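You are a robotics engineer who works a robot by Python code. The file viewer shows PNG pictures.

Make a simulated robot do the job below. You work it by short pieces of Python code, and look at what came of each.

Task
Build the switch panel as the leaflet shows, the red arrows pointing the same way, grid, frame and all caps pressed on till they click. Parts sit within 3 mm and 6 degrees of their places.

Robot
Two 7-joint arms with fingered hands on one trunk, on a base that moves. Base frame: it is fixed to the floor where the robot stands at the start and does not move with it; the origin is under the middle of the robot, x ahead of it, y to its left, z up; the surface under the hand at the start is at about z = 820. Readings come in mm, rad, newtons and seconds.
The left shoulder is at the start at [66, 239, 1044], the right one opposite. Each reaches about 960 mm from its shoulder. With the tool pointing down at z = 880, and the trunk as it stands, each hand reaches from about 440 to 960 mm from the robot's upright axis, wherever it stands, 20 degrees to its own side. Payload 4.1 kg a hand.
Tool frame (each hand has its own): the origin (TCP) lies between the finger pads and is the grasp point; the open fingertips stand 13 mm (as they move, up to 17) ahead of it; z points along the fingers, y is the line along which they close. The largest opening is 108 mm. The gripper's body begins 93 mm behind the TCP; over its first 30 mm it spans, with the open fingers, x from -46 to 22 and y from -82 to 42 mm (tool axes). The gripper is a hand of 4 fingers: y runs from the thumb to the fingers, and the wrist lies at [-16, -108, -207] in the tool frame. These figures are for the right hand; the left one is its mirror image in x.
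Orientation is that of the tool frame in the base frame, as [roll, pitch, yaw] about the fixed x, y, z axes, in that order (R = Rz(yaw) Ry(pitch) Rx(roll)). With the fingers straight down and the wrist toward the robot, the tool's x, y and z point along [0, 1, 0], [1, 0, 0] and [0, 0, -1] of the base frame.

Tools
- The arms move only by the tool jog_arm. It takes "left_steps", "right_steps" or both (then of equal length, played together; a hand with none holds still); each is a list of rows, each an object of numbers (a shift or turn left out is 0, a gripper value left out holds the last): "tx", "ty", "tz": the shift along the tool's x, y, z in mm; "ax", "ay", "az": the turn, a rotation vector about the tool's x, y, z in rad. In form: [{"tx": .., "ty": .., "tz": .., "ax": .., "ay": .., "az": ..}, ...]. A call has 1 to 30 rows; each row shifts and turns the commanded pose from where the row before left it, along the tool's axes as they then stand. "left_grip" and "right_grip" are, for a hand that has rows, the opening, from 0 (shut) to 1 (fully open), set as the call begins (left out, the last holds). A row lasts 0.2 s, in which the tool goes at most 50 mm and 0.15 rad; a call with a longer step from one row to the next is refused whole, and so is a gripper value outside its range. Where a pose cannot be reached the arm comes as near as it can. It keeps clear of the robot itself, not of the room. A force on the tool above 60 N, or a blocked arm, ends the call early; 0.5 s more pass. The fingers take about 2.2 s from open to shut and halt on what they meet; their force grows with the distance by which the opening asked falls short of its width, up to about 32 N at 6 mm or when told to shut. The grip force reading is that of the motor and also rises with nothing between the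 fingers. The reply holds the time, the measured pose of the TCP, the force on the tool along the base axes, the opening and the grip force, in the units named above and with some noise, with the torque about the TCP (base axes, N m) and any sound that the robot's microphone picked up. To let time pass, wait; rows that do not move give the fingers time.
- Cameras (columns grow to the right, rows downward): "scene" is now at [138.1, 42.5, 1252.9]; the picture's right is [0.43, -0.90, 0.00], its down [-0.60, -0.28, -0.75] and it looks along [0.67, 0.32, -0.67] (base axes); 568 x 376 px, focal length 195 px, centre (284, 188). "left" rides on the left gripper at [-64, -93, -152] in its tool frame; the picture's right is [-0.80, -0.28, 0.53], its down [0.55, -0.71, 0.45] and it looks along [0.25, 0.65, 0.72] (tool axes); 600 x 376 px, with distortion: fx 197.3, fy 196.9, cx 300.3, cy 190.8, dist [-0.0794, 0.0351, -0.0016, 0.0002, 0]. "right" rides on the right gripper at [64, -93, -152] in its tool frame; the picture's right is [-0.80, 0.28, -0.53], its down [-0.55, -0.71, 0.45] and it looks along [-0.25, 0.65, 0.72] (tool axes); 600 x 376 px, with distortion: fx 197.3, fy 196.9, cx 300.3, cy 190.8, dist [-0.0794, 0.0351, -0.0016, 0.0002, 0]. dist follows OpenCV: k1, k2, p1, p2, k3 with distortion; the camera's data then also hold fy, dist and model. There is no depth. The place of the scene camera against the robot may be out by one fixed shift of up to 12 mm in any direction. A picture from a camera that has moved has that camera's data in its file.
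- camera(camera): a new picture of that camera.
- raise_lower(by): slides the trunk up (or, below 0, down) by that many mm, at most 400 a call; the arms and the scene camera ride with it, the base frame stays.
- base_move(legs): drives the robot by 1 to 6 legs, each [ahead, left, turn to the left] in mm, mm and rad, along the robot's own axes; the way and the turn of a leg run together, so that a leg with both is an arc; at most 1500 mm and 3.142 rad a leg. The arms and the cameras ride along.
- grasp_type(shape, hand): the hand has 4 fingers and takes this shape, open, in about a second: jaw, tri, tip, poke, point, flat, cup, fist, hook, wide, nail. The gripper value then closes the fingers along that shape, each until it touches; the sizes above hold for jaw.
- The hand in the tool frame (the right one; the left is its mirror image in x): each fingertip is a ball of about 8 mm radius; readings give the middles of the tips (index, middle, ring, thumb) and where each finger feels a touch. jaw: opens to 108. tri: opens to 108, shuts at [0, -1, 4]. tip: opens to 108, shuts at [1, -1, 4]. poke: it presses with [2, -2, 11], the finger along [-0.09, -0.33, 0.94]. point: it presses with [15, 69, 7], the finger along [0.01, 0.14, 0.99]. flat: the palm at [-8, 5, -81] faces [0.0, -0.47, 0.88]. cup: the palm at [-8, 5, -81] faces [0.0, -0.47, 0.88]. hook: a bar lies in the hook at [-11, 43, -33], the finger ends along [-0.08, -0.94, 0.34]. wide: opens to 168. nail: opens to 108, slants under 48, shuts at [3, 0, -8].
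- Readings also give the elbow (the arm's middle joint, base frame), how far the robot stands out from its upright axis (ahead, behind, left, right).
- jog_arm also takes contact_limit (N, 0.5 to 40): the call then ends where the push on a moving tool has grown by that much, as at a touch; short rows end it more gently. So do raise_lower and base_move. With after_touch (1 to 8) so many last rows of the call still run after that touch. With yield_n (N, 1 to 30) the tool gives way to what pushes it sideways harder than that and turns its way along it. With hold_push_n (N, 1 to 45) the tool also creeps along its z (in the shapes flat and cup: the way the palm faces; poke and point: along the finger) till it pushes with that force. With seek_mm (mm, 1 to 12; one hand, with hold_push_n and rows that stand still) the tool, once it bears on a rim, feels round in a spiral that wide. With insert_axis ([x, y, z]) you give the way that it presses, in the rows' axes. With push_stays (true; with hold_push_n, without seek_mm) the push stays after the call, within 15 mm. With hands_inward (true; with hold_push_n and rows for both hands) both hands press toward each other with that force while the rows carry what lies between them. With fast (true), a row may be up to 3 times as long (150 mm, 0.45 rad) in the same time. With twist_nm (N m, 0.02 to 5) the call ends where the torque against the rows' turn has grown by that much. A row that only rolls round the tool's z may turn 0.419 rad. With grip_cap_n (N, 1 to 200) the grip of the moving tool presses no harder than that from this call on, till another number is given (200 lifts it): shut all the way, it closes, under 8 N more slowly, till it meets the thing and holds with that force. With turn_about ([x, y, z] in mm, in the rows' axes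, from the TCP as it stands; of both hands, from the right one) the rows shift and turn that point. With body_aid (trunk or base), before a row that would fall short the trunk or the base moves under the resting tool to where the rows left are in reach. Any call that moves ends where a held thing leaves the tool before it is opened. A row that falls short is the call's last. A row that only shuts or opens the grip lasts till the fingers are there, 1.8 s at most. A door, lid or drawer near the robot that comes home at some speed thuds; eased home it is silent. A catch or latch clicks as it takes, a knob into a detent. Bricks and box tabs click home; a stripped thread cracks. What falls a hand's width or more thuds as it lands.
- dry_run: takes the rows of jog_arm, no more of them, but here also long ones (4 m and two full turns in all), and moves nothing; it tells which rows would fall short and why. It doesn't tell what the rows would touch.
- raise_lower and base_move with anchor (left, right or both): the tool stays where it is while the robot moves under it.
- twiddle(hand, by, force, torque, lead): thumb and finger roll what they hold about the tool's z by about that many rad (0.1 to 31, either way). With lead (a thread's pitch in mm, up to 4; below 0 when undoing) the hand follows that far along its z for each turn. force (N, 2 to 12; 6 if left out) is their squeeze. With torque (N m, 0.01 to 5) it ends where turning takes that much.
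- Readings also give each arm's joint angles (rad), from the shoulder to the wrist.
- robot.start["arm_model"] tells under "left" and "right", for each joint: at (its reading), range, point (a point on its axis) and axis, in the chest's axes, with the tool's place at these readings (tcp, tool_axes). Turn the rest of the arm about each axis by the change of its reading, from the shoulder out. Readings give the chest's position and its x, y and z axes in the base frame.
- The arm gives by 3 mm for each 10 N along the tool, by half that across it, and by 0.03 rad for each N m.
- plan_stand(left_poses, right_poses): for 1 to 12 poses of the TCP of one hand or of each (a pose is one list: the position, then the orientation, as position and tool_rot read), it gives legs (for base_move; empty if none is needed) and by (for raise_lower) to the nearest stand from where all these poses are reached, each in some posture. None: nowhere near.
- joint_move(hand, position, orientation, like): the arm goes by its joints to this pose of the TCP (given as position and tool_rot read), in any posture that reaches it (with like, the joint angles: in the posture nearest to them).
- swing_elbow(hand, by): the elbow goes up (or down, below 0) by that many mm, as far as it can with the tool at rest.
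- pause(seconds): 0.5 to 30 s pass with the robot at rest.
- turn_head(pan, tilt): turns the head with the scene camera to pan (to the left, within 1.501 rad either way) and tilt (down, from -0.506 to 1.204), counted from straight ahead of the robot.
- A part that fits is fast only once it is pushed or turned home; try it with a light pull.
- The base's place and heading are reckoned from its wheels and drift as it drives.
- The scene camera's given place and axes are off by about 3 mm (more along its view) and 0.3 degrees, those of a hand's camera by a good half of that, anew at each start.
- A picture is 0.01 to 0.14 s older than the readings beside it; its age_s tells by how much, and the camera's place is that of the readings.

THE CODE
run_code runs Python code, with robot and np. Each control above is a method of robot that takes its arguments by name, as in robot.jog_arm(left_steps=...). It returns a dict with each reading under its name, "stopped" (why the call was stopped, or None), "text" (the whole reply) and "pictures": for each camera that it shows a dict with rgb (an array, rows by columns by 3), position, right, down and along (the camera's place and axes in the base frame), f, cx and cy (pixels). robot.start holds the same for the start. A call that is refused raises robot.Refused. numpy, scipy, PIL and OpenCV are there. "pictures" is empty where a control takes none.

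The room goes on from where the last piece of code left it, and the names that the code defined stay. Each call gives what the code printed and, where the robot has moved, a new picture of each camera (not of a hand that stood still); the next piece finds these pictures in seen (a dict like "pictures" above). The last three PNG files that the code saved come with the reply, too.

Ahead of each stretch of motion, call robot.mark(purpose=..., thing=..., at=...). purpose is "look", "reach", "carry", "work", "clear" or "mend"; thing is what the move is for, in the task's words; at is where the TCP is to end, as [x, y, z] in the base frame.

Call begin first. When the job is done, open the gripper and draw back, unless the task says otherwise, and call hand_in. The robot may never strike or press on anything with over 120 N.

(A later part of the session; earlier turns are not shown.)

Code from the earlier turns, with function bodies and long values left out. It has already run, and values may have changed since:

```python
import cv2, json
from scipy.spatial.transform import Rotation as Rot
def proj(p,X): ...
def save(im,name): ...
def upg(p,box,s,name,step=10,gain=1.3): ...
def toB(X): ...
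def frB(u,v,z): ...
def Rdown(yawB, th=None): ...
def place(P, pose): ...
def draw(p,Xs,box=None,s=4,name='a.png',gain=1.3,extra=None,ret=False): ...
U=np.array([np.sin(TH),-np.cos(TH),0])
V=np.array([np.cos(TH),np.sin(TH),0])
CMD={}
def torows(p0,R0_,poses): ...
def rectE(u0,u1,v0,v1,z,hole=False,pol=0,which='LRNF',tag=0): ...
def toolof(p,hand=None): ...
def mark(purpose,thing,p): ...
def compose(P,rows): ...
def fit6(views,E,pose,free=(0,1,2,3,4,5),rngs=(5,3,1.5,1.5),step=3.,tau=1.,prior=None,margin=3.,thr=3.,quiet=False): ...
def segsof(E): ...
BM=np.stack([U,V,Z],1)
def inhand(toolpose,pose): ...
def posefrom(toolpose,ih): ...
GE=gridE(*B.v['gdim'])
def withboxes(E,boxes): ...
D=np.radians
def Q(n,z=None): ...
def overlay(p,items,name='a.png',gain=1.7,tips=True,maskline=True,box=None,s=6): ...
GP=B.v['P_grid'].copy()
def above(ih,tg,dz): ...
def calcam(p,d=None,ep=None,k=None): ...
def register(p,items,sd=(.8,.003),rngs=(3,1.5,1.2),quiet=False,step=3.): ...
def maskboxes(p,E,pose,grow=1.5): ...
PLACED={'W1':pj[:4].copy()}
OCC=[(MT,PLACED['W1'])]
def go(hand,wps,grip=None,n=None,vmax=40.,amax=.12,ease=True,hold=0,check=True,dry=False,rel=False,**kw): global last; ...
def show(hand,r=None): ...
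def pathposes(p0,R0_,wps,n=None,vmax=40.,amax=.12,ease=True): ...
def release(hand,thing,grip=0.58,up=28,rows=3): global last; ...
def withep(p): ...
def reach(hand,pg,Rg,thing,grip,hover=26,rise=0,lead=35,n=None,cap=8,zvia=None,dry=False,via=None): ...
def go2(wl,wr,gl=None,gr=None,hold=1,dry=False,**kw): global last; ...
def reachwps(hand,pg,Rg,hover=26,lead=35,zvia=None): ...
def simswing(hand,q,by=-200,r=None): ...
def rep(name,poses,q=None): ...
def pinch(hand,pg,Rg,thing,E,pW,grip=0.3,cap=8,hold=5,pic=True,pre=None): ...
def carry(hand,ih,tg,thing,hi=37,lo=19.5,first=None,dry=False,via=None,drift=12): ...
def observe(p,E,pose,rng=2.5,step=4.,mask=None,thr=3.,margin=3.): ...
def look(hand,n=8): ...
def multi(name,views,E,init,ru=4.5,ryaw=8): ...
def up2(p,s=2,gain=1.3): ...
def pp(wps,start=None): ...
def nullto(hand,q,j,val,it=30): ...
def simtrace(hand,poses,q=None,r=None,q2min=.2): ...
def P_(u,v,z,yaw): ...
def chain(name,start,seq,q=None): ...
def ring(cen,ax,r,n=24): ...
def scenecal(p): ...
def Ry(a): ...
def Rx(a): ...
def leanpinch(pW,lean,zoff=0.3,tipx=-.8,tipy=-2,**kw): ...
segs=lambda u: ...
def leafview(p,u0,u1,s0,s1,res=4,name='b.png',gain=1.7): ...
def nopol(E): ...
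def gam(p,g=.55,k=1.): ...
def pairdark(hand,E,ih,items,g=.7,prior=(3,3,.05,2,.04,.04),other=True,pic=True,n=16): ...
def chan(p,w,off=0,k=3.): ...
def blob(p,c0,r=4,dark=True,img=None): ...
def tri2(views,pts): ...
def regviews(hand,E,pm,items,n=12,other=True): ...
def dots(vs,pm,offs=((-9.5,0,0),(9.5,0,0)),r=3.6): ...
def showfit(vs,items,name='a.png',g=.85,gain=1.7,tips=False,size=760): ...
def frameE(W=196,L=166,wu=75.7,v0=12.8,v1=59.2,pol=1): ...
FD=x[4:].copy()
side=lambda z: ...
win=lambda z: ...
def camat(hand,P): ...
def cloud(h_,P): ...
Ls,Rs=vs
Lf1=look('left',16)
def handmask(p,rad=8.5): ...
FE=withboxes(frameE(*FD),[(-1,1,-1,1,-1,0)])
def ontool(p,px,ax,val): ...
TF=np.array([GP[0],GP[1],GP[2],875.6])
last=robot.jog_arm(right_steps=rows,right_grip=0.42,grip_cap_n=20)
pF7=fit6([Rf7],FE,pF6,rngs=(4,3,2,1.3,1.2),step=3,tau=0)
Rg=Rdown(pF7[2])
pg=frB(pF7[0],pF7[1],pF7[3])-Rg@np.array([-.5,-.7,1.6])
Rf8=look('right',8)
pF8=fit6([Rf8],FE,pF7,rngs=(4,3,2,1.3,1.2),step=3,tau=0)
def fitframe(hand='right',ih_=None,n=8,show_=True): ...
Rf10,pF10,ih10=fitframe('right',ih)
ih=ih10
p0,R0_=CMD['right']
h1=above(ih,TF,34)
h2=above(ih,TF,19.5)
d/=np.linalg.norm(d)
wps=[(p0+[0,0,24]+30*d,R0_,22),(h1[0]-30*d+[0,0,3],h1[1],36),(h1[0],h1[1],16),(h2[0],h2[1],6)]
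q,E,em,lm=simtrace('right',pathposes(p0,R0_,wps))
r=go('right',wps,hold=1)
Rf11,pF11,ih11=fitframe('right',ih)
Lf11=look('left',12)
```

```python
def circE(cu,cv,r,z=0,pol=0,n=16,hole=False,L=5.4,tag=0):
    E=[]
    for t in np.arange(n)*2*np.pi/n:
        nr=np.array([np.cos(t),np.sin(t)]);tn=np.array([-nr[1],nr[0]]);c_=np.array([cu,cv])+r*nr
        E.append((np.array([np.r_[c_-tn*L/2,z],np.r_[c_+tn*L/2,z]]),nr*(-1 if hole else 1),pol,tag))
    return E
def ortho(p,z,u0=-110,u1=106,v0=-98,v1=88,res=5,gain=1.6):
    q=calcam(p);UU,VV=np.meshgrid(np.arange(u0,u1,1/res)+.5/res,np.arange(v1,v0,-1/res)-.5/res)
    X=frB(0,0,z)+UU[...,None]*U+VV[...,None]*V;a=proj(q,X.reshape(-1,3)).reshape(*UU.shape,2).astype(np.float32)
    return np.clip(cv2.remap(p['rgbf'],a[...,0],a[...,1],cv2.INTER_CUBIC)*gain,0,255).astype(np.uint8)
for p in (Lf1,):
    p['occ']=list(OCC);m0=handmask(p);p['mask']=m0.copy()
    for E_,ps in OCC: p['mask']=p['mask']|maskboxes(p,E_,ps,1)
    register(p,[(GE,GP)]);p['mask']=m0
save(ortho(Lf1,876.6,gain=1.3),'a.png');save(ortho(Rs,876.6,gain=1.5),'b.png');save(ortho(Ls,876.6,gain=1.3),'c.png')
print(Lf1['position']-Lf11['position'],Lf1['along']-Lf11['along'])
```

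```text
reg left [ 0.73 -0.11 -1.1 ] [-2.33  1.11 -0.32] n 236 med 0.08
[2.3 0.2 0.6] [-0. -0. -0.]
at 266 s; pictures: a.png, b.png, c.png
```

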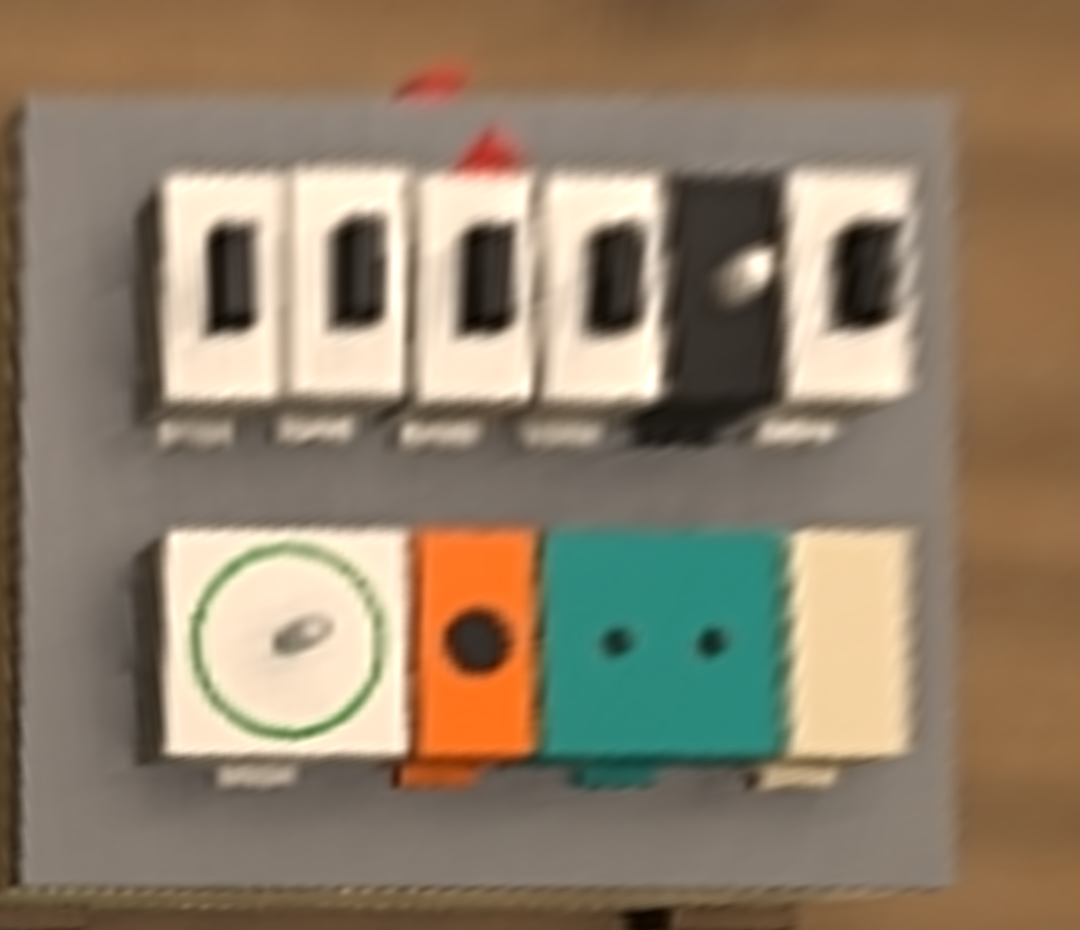

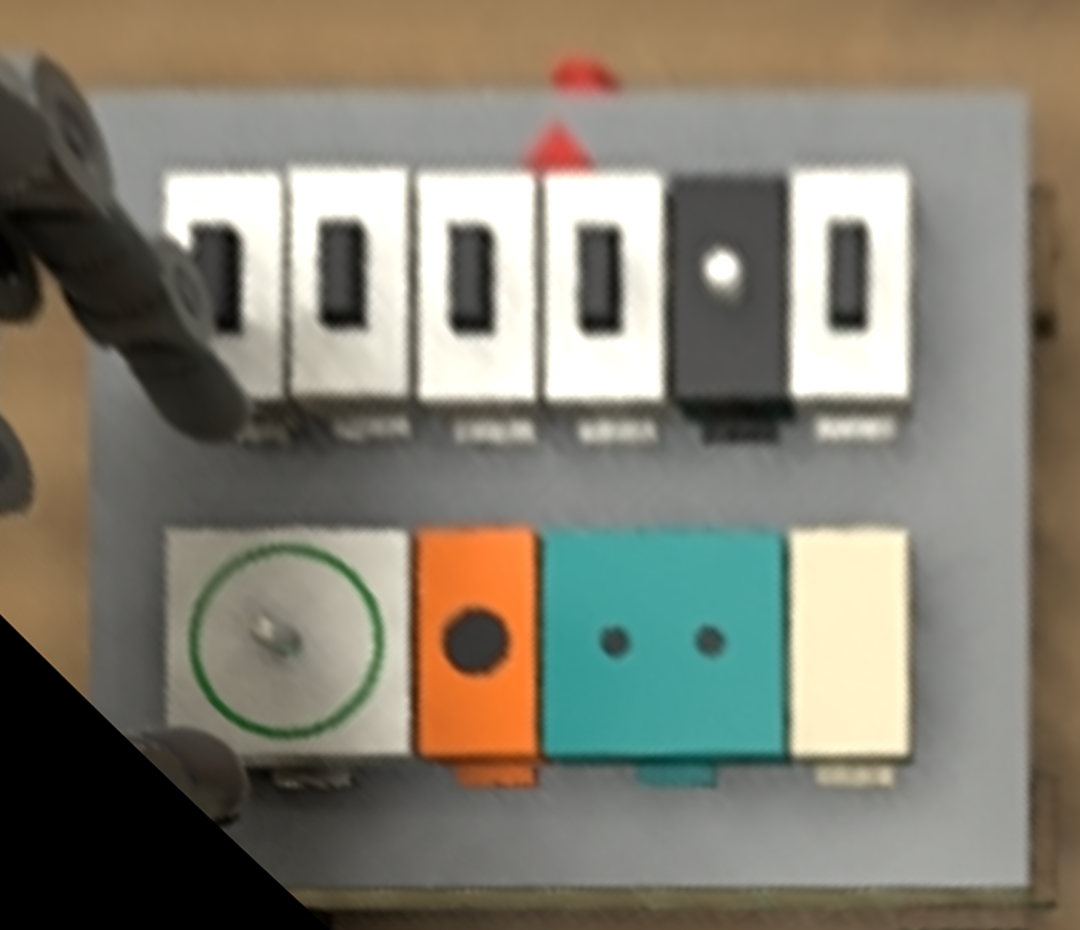

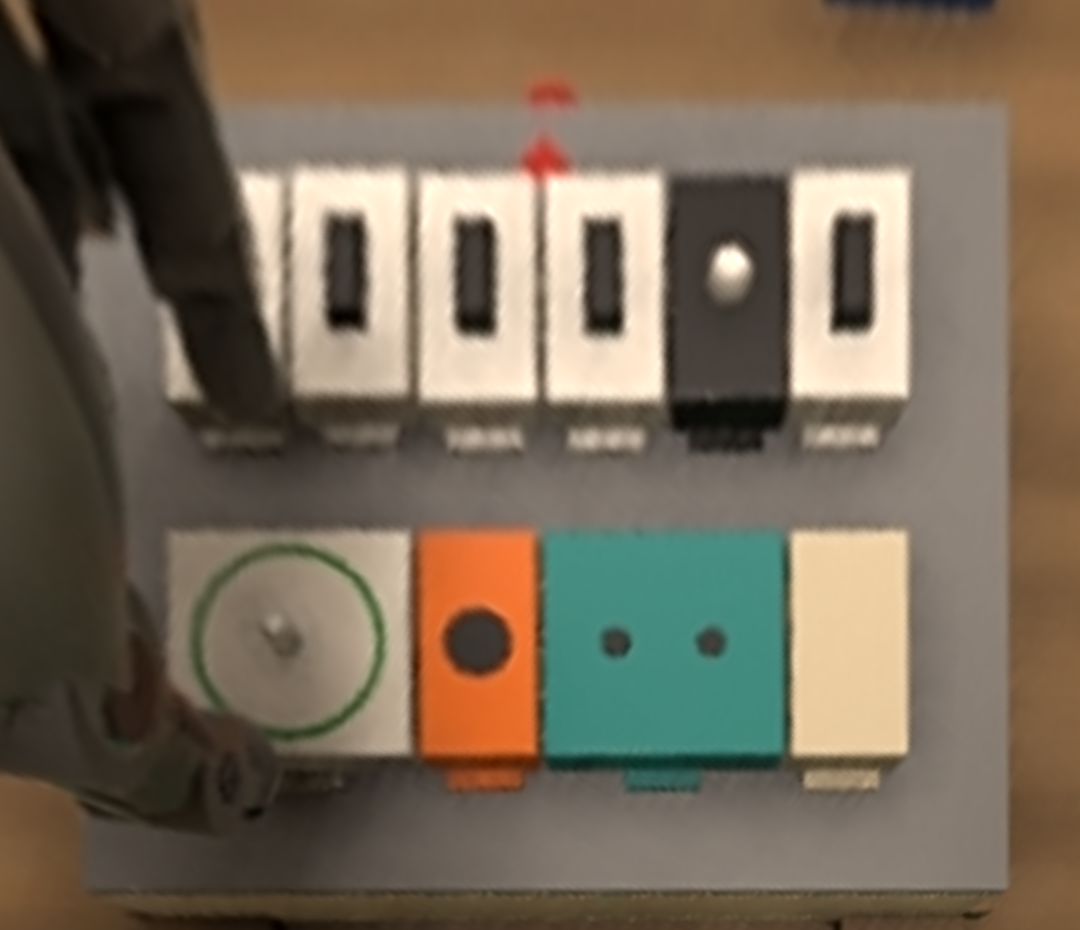

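```python
ZT=876.6
def stemE():
    sb=(-3.5,3.5,-9.5,9.5,0,4.4);return withboxes(rectE(*sb[:4],4.4,tag=1,pol=-1)+rectE(*sb[:4],0,tag=2,pol=-1),[sb])
LM={'ring':[circE(0,0,19.7,pol=-1,n=24)+circE(0,0,18.0,pol=-1,n=24,hole=True),np.array([-52.5,-40.2,0,ZT])],
    'odot':[circE(0,0,6.7,pol=-1,n=12),np.array([-14.6,-40.2,0,ZT])],
    'tdots':[circE(-9.5,0,3,pol=-1,n=8)+circE(9.5,0,3,pol=-1,n=8),np.array([22.6,-40.2,0,ZT])]}
for k in ('W1','W2','W4','W5','W3'): LM[k]=[stemE()+rectE(-12,12,-22.5,22.5,0,which='F',pol=1),np.r_[PLACED[k][:2],0,ZT]]
LM['beige']=[rectE(-12,12,-22.5,22.5,0,which='RF',pol=1),np.r_[PLACED['beige'][:2],0,ZT]]
LM['dial']=[rectE(-24.5,24.5,-22.5,22.5,0,which='LF',pol=1),np.r_[PLACED['dial'][:2],0,ZT]]
for p in (Lf1,Ls,Rs): p['occ']=[]
for k,(E,ps) in LM.items():
    print(k,end=' ');free=(0,1,3) if k in('ring','odot','tdots') else (0,1)
    LM[k][1]=fit6([Lf1,Ls,Rs],E,ps,free=free,rngs=(1.2,1.0),step=1.5,margin=2.5,tau=0)[:4]
def framemask(p,pose,grow=1.2):
    # everything that the frame (a plate 9 mm thick) hides
    q=calcam(p);mk=np.zeros((376,600),np.uint8);W,L,wu,v0,v1=FD
    for b in [(-W/2,W/2,v1,L/2),(-W/2,W/2,-L/2,-v1),(-W/2,W/2,-v0,v0),(-W/2,-wu,-L/2,L/2),(wu,W/2,-L/2,L/2)]:
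        n=8;us=np.linspace(b[0]-grow,b[1]+grow,n+1 if b[1]-b[0]>50 else 2);vs_=np.linspace(b[2]-grow,b[3]+grow,n+1 if b[3]-b[2]>50 else 2)
        for i in range(len(us)-1):
            for j in range(len(vs_)-1):
                P=np.array([[x,y,z] for x in us[i:i+2] for y in vs_[j:j+2] for z in (-8,grow)]);cv2.fillConvexPoly(mk,cv2.convexHull(np.round(proj(q,place(P,pose))).astype(np.int32)),1)
    return mk>0
def trimask(p,pw):
    q=calcam(p);tp,tR=toolof(pw);mk=np.zeros((376,600),np.uint8)
    for t_,rt in zip(pw['tips'][[0,1,3]],[np.array([10,45,-75.]),np.array([-10,45,-75.]),np.array([-3,-30,-75.])]):
        for f_ in np.linspace(-.06,1.6,30):
            P=tp+tR@(t_+f_*(rt-t_));a=proj(q,P);d=(P-q['position'])@q['along']
            if d>20: cv2.circle(mk,(int(round(a[0])),int(round(a[1]))),int(round((11+14*max(f_,0))*200/d*.92)),1,-1)
    return mk>0
GO=rectE(-98,98,-83,83,0,which='LN')
def framepair(pm,n=12,name='a.png',grid=True):
    a=look('right',n);b=look('left',n);pm=pm(a) if callable(pm) else pm
    a['mask']|=trimask(a,a);b['mask']|=trimask(b,a);vs=[a,b]
    for it in range(2):
        for p in vs:
            p['occ']=[];m0=p['mask'];p['mask']=m0|framemask(p,pm)
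            register(p,[(E,ps) for E,ps in LM.values()]+([(GO,GP)] if grid and p is b else []),rngs=(2.5,1.5,1.1) if it==0 else (1.1,),step=1.5,sd=(1.2,.003),quiet=it==0);p['mask']=m0
        pm=fit6(vs,FE,pm,rngs=(3,2,1.3,1.2) if it==0 else (1.2,),step=3,tau=0,quiet=it==0)
    ims=[]
    for p in vs:
        q=calcam(p);X=place(segsof(FE),pm);Xl=np.concatenate([place(segsof(E),ps) for E,ps in LM.values()])
        aa=proj(q,X).reshape(-1,2);lo=np.maximum(aa.min(0)-8,0).astype(int);hi=np.minimum(aa.max(0)+8,[600,376]).astype(int)
        im=draw(q,[X,Xl],box=(lo[0],lo[1],hi[0],hi[1]),s=900/(hi[1]-lo[1]),gain=1.5,ret=True);ims.append(cv2.resize(im,(im.shape[1],900)))
    save(np.hstack(ims),name);return vs,pm
vs,pj=framepair(pF11)
```

```text
ring fit u -52.55 v -40.25 yaw 0.00 deg z 876.57 tilt 0.0 0.0 mrad | n 132 med 0.28 sd [0.1  0.1  0.   0.16 0.   0.  ]
odot fit u -14.60 v -40.51 yaw 0.00 deg z 876.84 tilt 0.0 0.0 mrad | n 36 med 0.10 sd [0.15 0.17 0.   0.26 0.   0.  ]
tdots fit u 22.66 v -40.54 yaw 0.00 deg z 876.81 tilt 0.0 0.0 mrad | n 48 med 0.19 sd [0.14 0.2  0.   0.33 0.   0.  ]
W1 fit u -65.20 v 30.61 yaw 0.00 deg z 876.60 tilt 0.0 0.0 mrad | n 71 med 0.10 sd [0.14 0.15 0.   0.   0.   0.  ]
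W2 fit u -40.16 v 31.61 yaw 0.00 deg z 876.60 tilt 0.0 0.0 mrad | n 111 med 0.07 sd [0.1  0.13 0.   0.   0.   0.  ]
W4 fit u -14.59 v 30.65 yaw 0.00 deg z 876.60 tilt 0.0 0.0 mrad | n 111 med 0.09 sd [0.1  0.13 0.   0.   0.   0.  ]
W5 fit u 10.79 v 30.53 yaw 0.00 deg z 876.60 tilt 0.0 0.0 mrad | n 111 med 0.13 sd [0.11 0.14 0.   0.   0.   0.  ]
W3 fit u 60.00 v 31.20 yaw 0.00 deg z 876.60 tilt 0.0 0.0 mrad | n 111 med 0.10 sd [0.1  0.13 0.   0.   0.   0.  ]
beige fit u 59.52 v -40.66 yaw 0.00 deg z 876.60 tilt 0.0 0.0 mrad | n 120 med 0.06 sd [0.06 0.11 0.   0.   0.   0.  ]
dial fit u -52.18 v -40.56 yaw 0.00 deg z 876.60 tilt 0.0 0.0 mrad | n 150 med 0.12 sd [0.08 0.08 0.   0.   0.   0.  ]
reg right [-0.57  0.66 -1.42] [ 0.39 -0.5   0.21] n 208 med 0.16
reg left [ 1.75 -2.64  2.19] [-1.2  -1.77  1.23] n 365 med 0.21
fit u -1.65 v -5.99 yaw 0.27 deg z 894.89 tilt -14.3 -5.3 mrad | n 642 med 0.24 sd [0.05 0.04 0.04 0.07 1.   1.16]
at 266 s; pictures: none, as the robot has not moved
```

```python
def showfr(vs,pm,names=('a.png','b.png')):
    for p,nm in zip(vs,names):
        q=calcam(p);X=place(segsof(FE),pm);Xl=np.concatenate([place(segsof(E),ps) for E,ps in LM.values()]+[place(segsof(GO),GP)])
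        aa=proj(q,X).reshape(-1,2);lo=np.maximum(aa.min(0)-8,0).astype(int);hi=np.minimum(aa.max(0)+22,[600,376]).astype(int)
        draw(q,[X,Xl],box=(lo[0],lo[1],hi[0],hi[1]),s=1100/(hi[1]-lo[1]),gain=1.45,name=nm)
showfr(vs,pj)
for p in vs: fit6([p],FE,pj,rngs=(2,1.3,1.2),step=3,tau=0)
print(toB(vs[1]['position']),toB(Lf1['position']),toB(calcam(vs[1])['position']),toB(calcam(Lf1)['position']))
```

```text
fit u -1.85 v -5.80 yaw 0.10 deg z 894.69 tilt -3.9 1.7 mrad | n 313 med 0.12 sd [0.07 0.07 0.05 0.11 2.82 2.41]
fit u 0.61 v -4.65 yaw 0.08 deg z 892.82 tilt -2.8 3.3 mrad | n 326 med 0.13 sd [0.25 0.11 0.06 0.21 1.66 2.05]
[-215.65 -119.74 1076.8 ] [-215.1 -117.5 1077.4] [-210.62 -118.9  1075.48] [-213.46 -118.58 1077.86]
at 266 s; pictures: a.png, b.png
```

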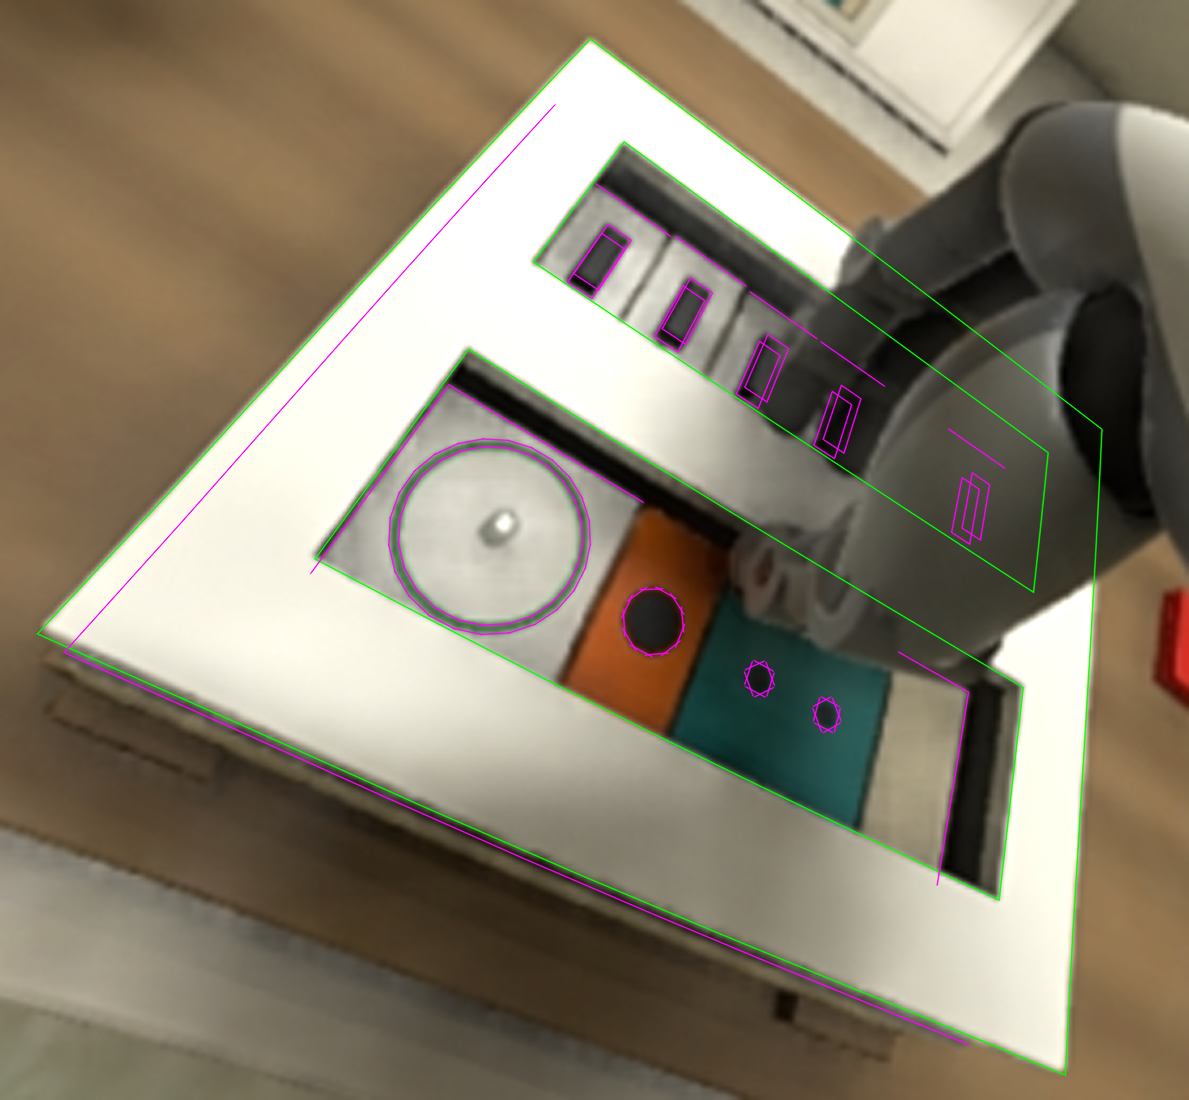

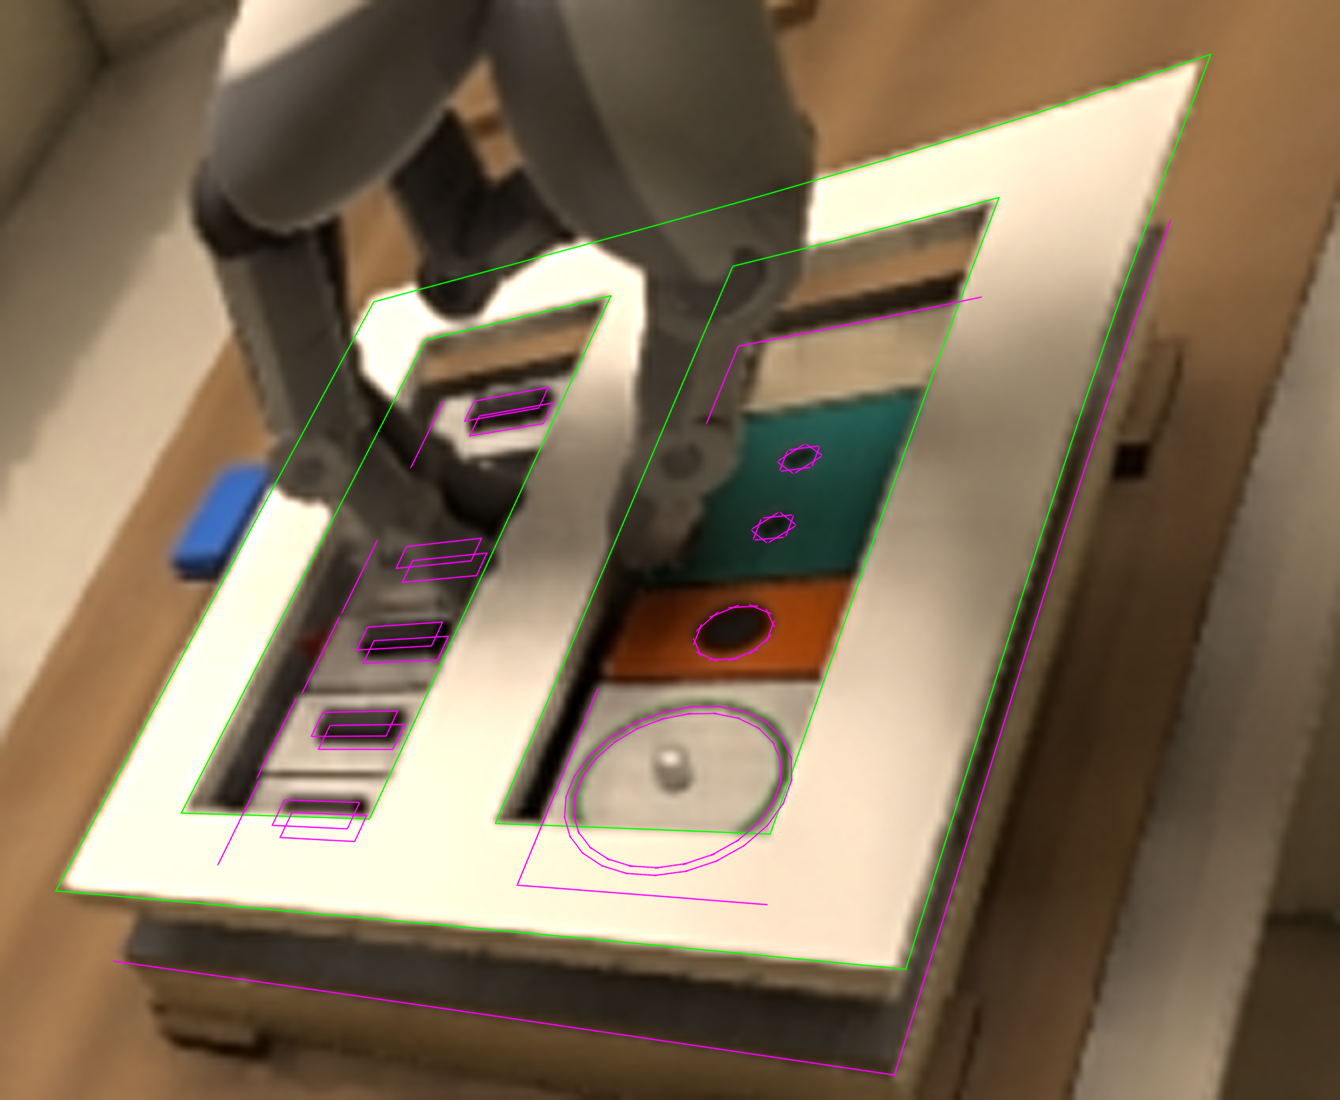

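```python
def copycam(p,ref):
    for k in ('position','right','down','along'): p[k]=ref[k].copy()
    p['d']=np.array(ref['d']).copy()
print(cv2.phaseCorrelate(Lf1['rgbf'][150:370,330:520,1].astype(np.float64),vs[1]['rgbf'][150:370,330:520,1].astype(np.float64)))
def framepair(pm,n=12,refL=None,show_=True):
    a=look('right',n);b=look('left',n);pm=pm(a) if callable(pm) else pm
    a['mask']|=trimask(a,a);b['mask']|=trimask(b,a);vs=[a,b]
    if refL is not None: copycam(b,refL)
    for it in range(2):
        for p in vs:
            p['occ']=[];m0=p['mask'];p['mask']=m0|framemask(p,pm)
            register(p,[(E,ps) for E,ps in LM.values()],rngs=(1.1,) if it else ((1.2,1.1) if p is b and refL is not None else (2.5,1.5,1.1)),step=1.5,sd=(1.,.003),quiet=it==0);p['mask']=m0
        pm=fit6(vs,FE,pm,rngs=(3,2,1.3,1.2) if it==0 else (1.2,),step=3,tau=0,quiet=it==0)
    for p in vs: fit6([p],FE,pm,rngs=(1.3,1.2),step=3,tau=0)
    if show_: showfr(vs,pm)
    return vs,pm
vs,pj=framepair(pF11,refL=Lf1)
```

```text
((0.057234394671056066, -0.2685349693174288), 0.36792095632024896)
reg right [-0.53  0.63 -1.37] [ 0.24 -0.68  0.16] n 206 med 0.17
reg left [ 1.11  0.81 -1.15] [0.2  1.5  1.31] n 201 med 0.11
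fit u -1.93 v -5.55 yaw -0.03 deg z 894.42 tilt 0.9 4.1 mrad | n 633 med 0.14 sd [0.04 0.04 0.03 0.06 0.89 1.07]
fit u -1.85 v -5.73 yaw 0.07 deg z 894.62 tilt -3.0 2.0 mrad | n 316 med 0.12 sd [0.07 0.07 0.05 0.11 2.8  2.41]
fit u -2.32 v -5.70 yaw -0.05 deg z 894.71 tilt -1.2 1.1 mrad | n 326 med 0.13 sd [0.25 0.11 0.06 0.21 1.66 2.06]
at 266 s; pictures: a.png, b.png
```

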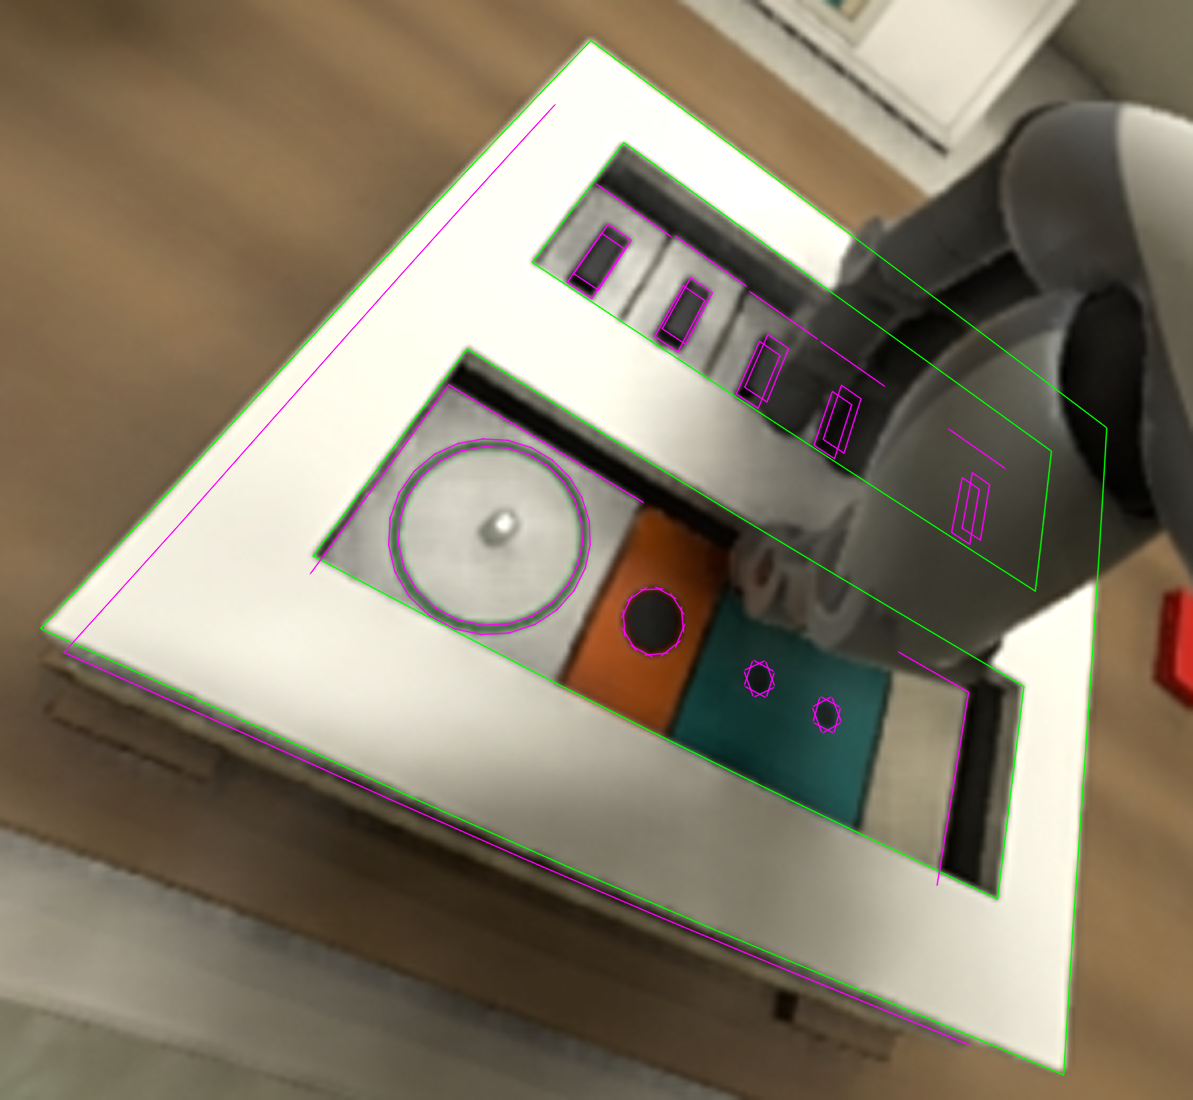

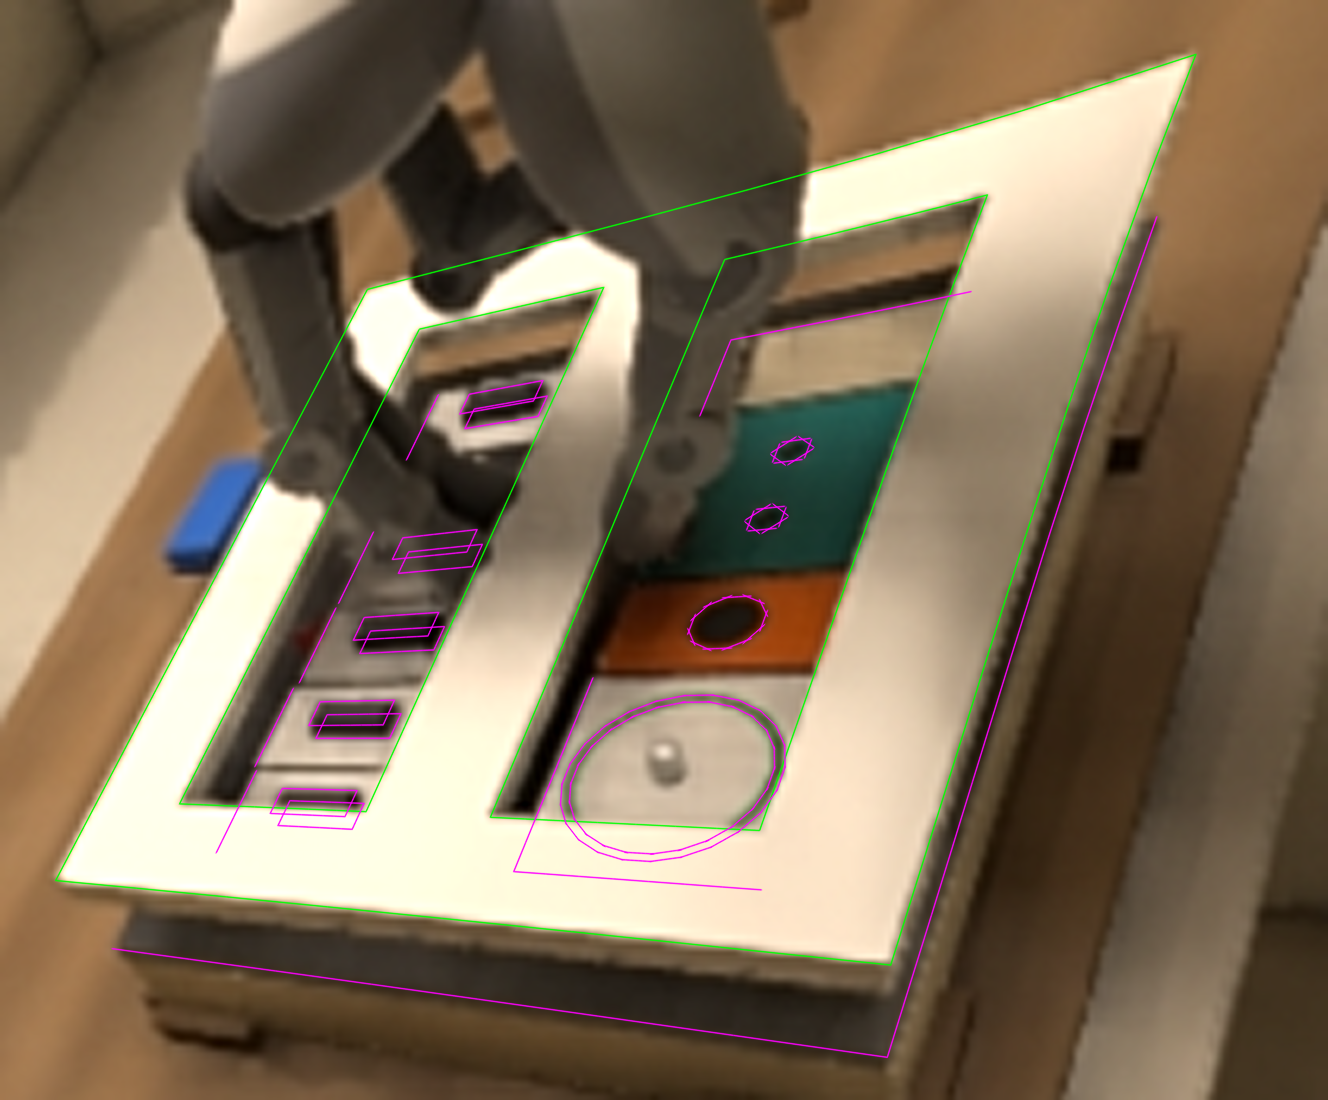

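```python
TF=np.array([-2.6,-4.8,0.,875.6])
pj_=np.array([-2.0,-5.62,0,894.5,0,.002]);ih=inhand(toolof(vs[0]),pj_)
w=above(ih,TF,15.0)
r=go('right',[(w[0],w[1])],n=4,ease=False,rel=True,check=False,contact_limit=3,grip_cap_n=7,hold=1)
vs,pj=framepair(lambda a:posefrom(toolof(a),ih),refL=vs[1],show_=False);print(inhand(toolof(vs[0]),pj)[0])
```

```text
right t 266.9 | B [ -2.76  -2.34 892.87] yaw -0.01 lean [21. 28.] F [-0.2 -0.2 -1.4] Tq [-0.03  0.    0.01] w 21.8 gf 7.1
    q [0.677, 0.216, -1.098, 1.876, 0.044, -1.749, 1.283] elb [ 310. -229.  982.] tips [[9.8, 18.3, 3.7], [-10.4, 18.4, 4.9], [-26.7, -4.1, -71.3], [-0.9, -20.2, 2.2]]
   >> right_touch: [[10.7, 12.2, 4.0], [-9.9, 11.3, 3.6], -, [-1.1, -12.5, 3.3]]
    meas-cmd [-1.07  0.79  0.6 ] [-3. -1.  0.]
reg right [-0.49  1.57 -0.52] [-0.27 -1.02  0.71] n 227 med 0.14
reg left [ 1.05  0.89 -0.82] [0.5  2.11 1.  ] n 214 med 0.13
fit u -3.02 v -4.74 yaw -0.70 deg z 889.96 tilt -12.6 15.5 mrad | n 640 med 0.13 sd [0.04 0.04 0.03 0.06 0.91 1.08]
fit u -2.92 v -4.88 yaw -0.61 deg z 890.15 tilt -17.5 12.6 mrad | n 316 med 0.11 sd [0.07 0.07 0.05 0.11 2.74 2.38]
fit u -3.22 v -4.77 yaw -0.75 deg z 890.08 tilt -13.4 13.0 mrad | n 323 med 0.13 sd [0.25 0.12 0.06 0.22 1.75 2.16]
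[ 0.32 -2.48  2.83]
at 267 s; pictures: scene, right
```

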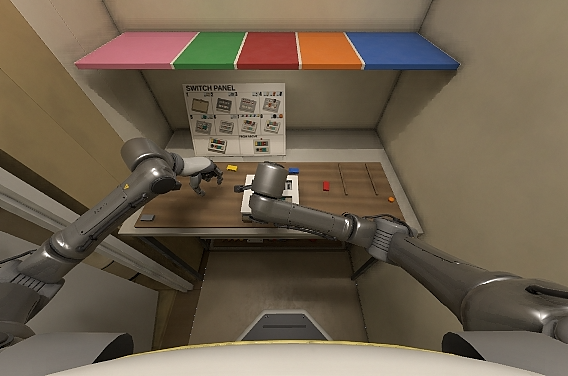

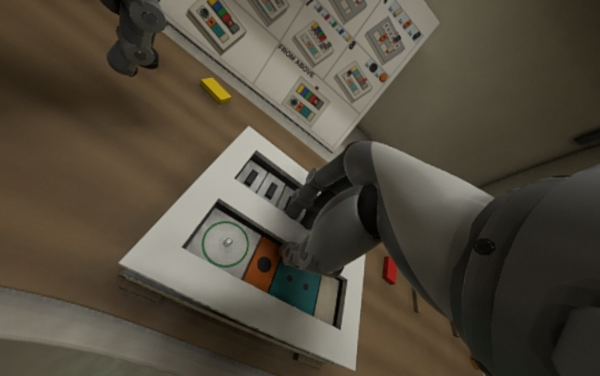

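```python
ih=inhand(toolof(vs[0]),pj)
TF2=TF.copy();TF2[2]=D(.1)
w=above(ih,TF2,14.3)
r=go('right',[(w[0],w[1])],n=3,ease=False,rel=True,check=False,hold=1)
vs,pj=framepair(lambda a:posefrom(toolof(a),ih),refL=vs[1],show_=False);print(inhand(toolof(vs[0]),pj)[0])
```

```text
right t 267.8 | B [ -2.47  -2.88 893.09] yaw 0.87 lean [32. 12.] F [-0.1 -1.  -0.4] Tq [-0.04  0.   -0.01] w 21.5 gf 7.0
    q [0.684, 0.215, -1.093, 1.876, 0.066, -1.754, 1.264] elb [ 312. -225.  988.] tips [[9.8, 18.3, 3.7], [-10.4, 18.4, 4.9], [-26.7, -4.1, -71.3], [-0.9, -20.2, 2.2]]
   >> right_touch: [[9.9, 12.2, 3.1], [-9.5, 11.9, 4.5], -, [-0.9, -13.5, 2.7]]
    meas-cmd [-0.59 -0.13  0.62] [-1.  1. -1.]
reg right [-0.32  1.31 -0.57] [-0.85 -1.44  1.36] n 213 med 0.13
reg left [ 1.05  0.92 -0.92] [0.39 1.9  1.38] n 220 med 0.13
fit u -2.76 v -5.35 yaw 0.37 deg z 890.43 tilt -7.5 -2.6 mrad | n 646 med 0.13 sd [0.04 0.04 0.03 0.06 0.91 1.09]
fit u -2.64 v -5.53 yaw 0.47 deg z 890.68 tilt -13.8 -6.9 mrad | n 311 med 0.12 sd [0.06 0.05 0.04 0.1  2.59 2.37]
fit u -3.09 v -5.39 yaw 0.26 deg z 890.63 tilt -9.1 -6.4 mrad | n 327 med 0.14 sd [0.25 0.12 0.06 0.22 1.72 2.16]
[ 0.42 -2.5   2.62]
at 268 s; pictures: scene
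```

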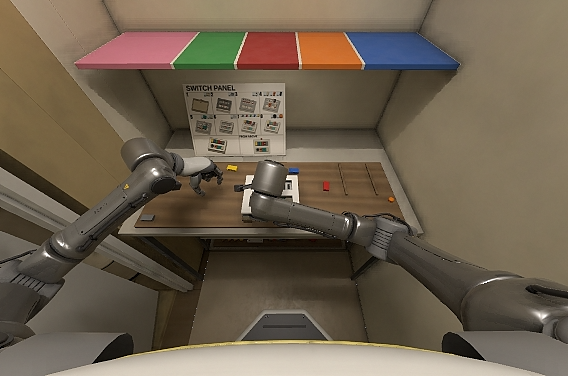

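```python
ih=inhand(toolof(vs[0]),pj)
TF2=np.array([-2.6,-4.5,D(.2),875.6])
w=above(ih,TF2,13.6)
r=go('right',[(w[0],w[1])],n=2,ease=False,rel=True,check=False,hold=1,contact_limit=3)
vs,pj=framepair(lambda a:posefrom(toolof(a),ih),refL=vs[1],show_=False);print(inhand(toolof(vs[0]),pj)[0])
```

```text
right t 268.6 | B [ -1.36  -3.   891.21] yaw 0.79 lean [41. 11.] F [ 0.2  0.3 -1.3] Tq [ 0.02 -0.03 -0.01] w 21.5 gf 6.7
    q [0.686, 0.213, -1.096, 1.871, 0.066, -1.759, 1.262] elb [ 312. -222.  988.] tips [[9.8, 18.3, 3.7], [-10.4, 18.4, 4.9], [-26.7, -4.1, -71.3], [-0.9, -20.2, 2.2]]
   >> right_touch: [[9.4, 11.6, 3.9], [-10.1, 12.2, 3.9], -, [-0.6, -13.0, 3.0]]
    meas-cmd [ 0.65 -1.03 -0.35] [ 2. -2. -2.]
reg right [-0.41  0.74 -1.11] [ 0.22 -1.78  0.32] n 201 med 0.13
reg left [ 0.9   0.85 -0.65] [0.25 2.54 1.06] n 199 med 0.12
fit u -2.31 v -5.21 yaw 0.36 deg z 889.16 tilt 1.9 -4.0 mrad | n 650 med 0.14 sd [0.04 0.04 0.03 0.06 0.94 1.14]
fit u -2.27 v -5.40 yaw 0.44 deg z 889.31 tilt -0.8 -5.0 mrad | n 311 med 0.13 sd [0.07 0.06 0.05 0.1  2.7  2.44]
fit u -2.35 v -5.04 yaw 0.26 deg z 889.11 tilt 1.5 -6.7 mrad | n 326 med 0.15 sd [0.26 0.11 0.06 0.22 1.83 2.28]
[ 1.06 -2.22  1.99]
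at 269 s; pictures: scene
```

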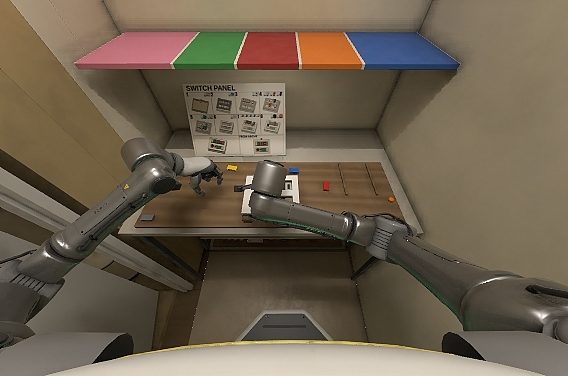

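```python
def release2(hand,thing,grip,up,still=3,purpose='clear'):
    global last
    p0,R0_=CMD[hand];mark(purpose,thing,p0+[0,0,up])
    poses=[(p0,R0_)]*still+[(p0+[0,0,up*.35],R0_),(p0+[0,0,up],R0_)];rws=torows(p0,R0_,poses)
    last=robot.jog_arm(**{hand+'_steps':rws,hand+'_grip':grip})
    p,R=show(hand);CMD[hand]=(p,R0_) if last['stopped'] else compose(CMD[hand],rws);return last
r=release2('right','frame',0.33,9)
vs,pj=framepair(np.array([-2.6,-4.9,0,879.,0,0]),refL=vs[1])
```

```text
right t 270.9 | B [ -1.27  -4.13 900.4 ] yaw 0.82 lean [41. 10.] F [0.5 0.9 0.2] Tq [0.02 0.03 0.01] w 35.1 gf 0.0
    q [0.695, 0.211, -1.084, 1.887, 0.073, -1.78, 1.255] elb [ 307. -222.  990.] tips [[9.3, 26.2, 5.0], [-9.4, 24.6, 3.7], [-26.5, -8.1, -60.2], [-2.2, -25.7, 2.7]]
reg right [ 0.09  0.3  -0.94] [ 0.38 -1.34  2.09] n 141 med 0.21
reg left [ 0.7   1.05 -1.27] [0.24 2.44 0.78] n 150 med 0.14
fit u -1.95 v -5.81 yaw 0.95 deg z 883.72 tilt 1.0 2.5 mrad | n 712 med 0.16 sd [0.05 0.04 0.03 0.07 0.9  1.14]
fit u -2.01 v -5.78 yaw 0.89 deg z 883.61 tilt 6.5 7.6 mrad | n 333 med 0.13 sd [0.07 0.05 0.04 0.12 2.8  2.64]
fit u -2.55 v -6.00 yaw 1.03 deg z 884.21 tilt -2.4 -1.3 mrad | n 380 med 0.15 sd [0.22 0.1  0.06 0.21 1.41 1.89]
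at 271 s; pictures: scene, right, a.png, b.png
```

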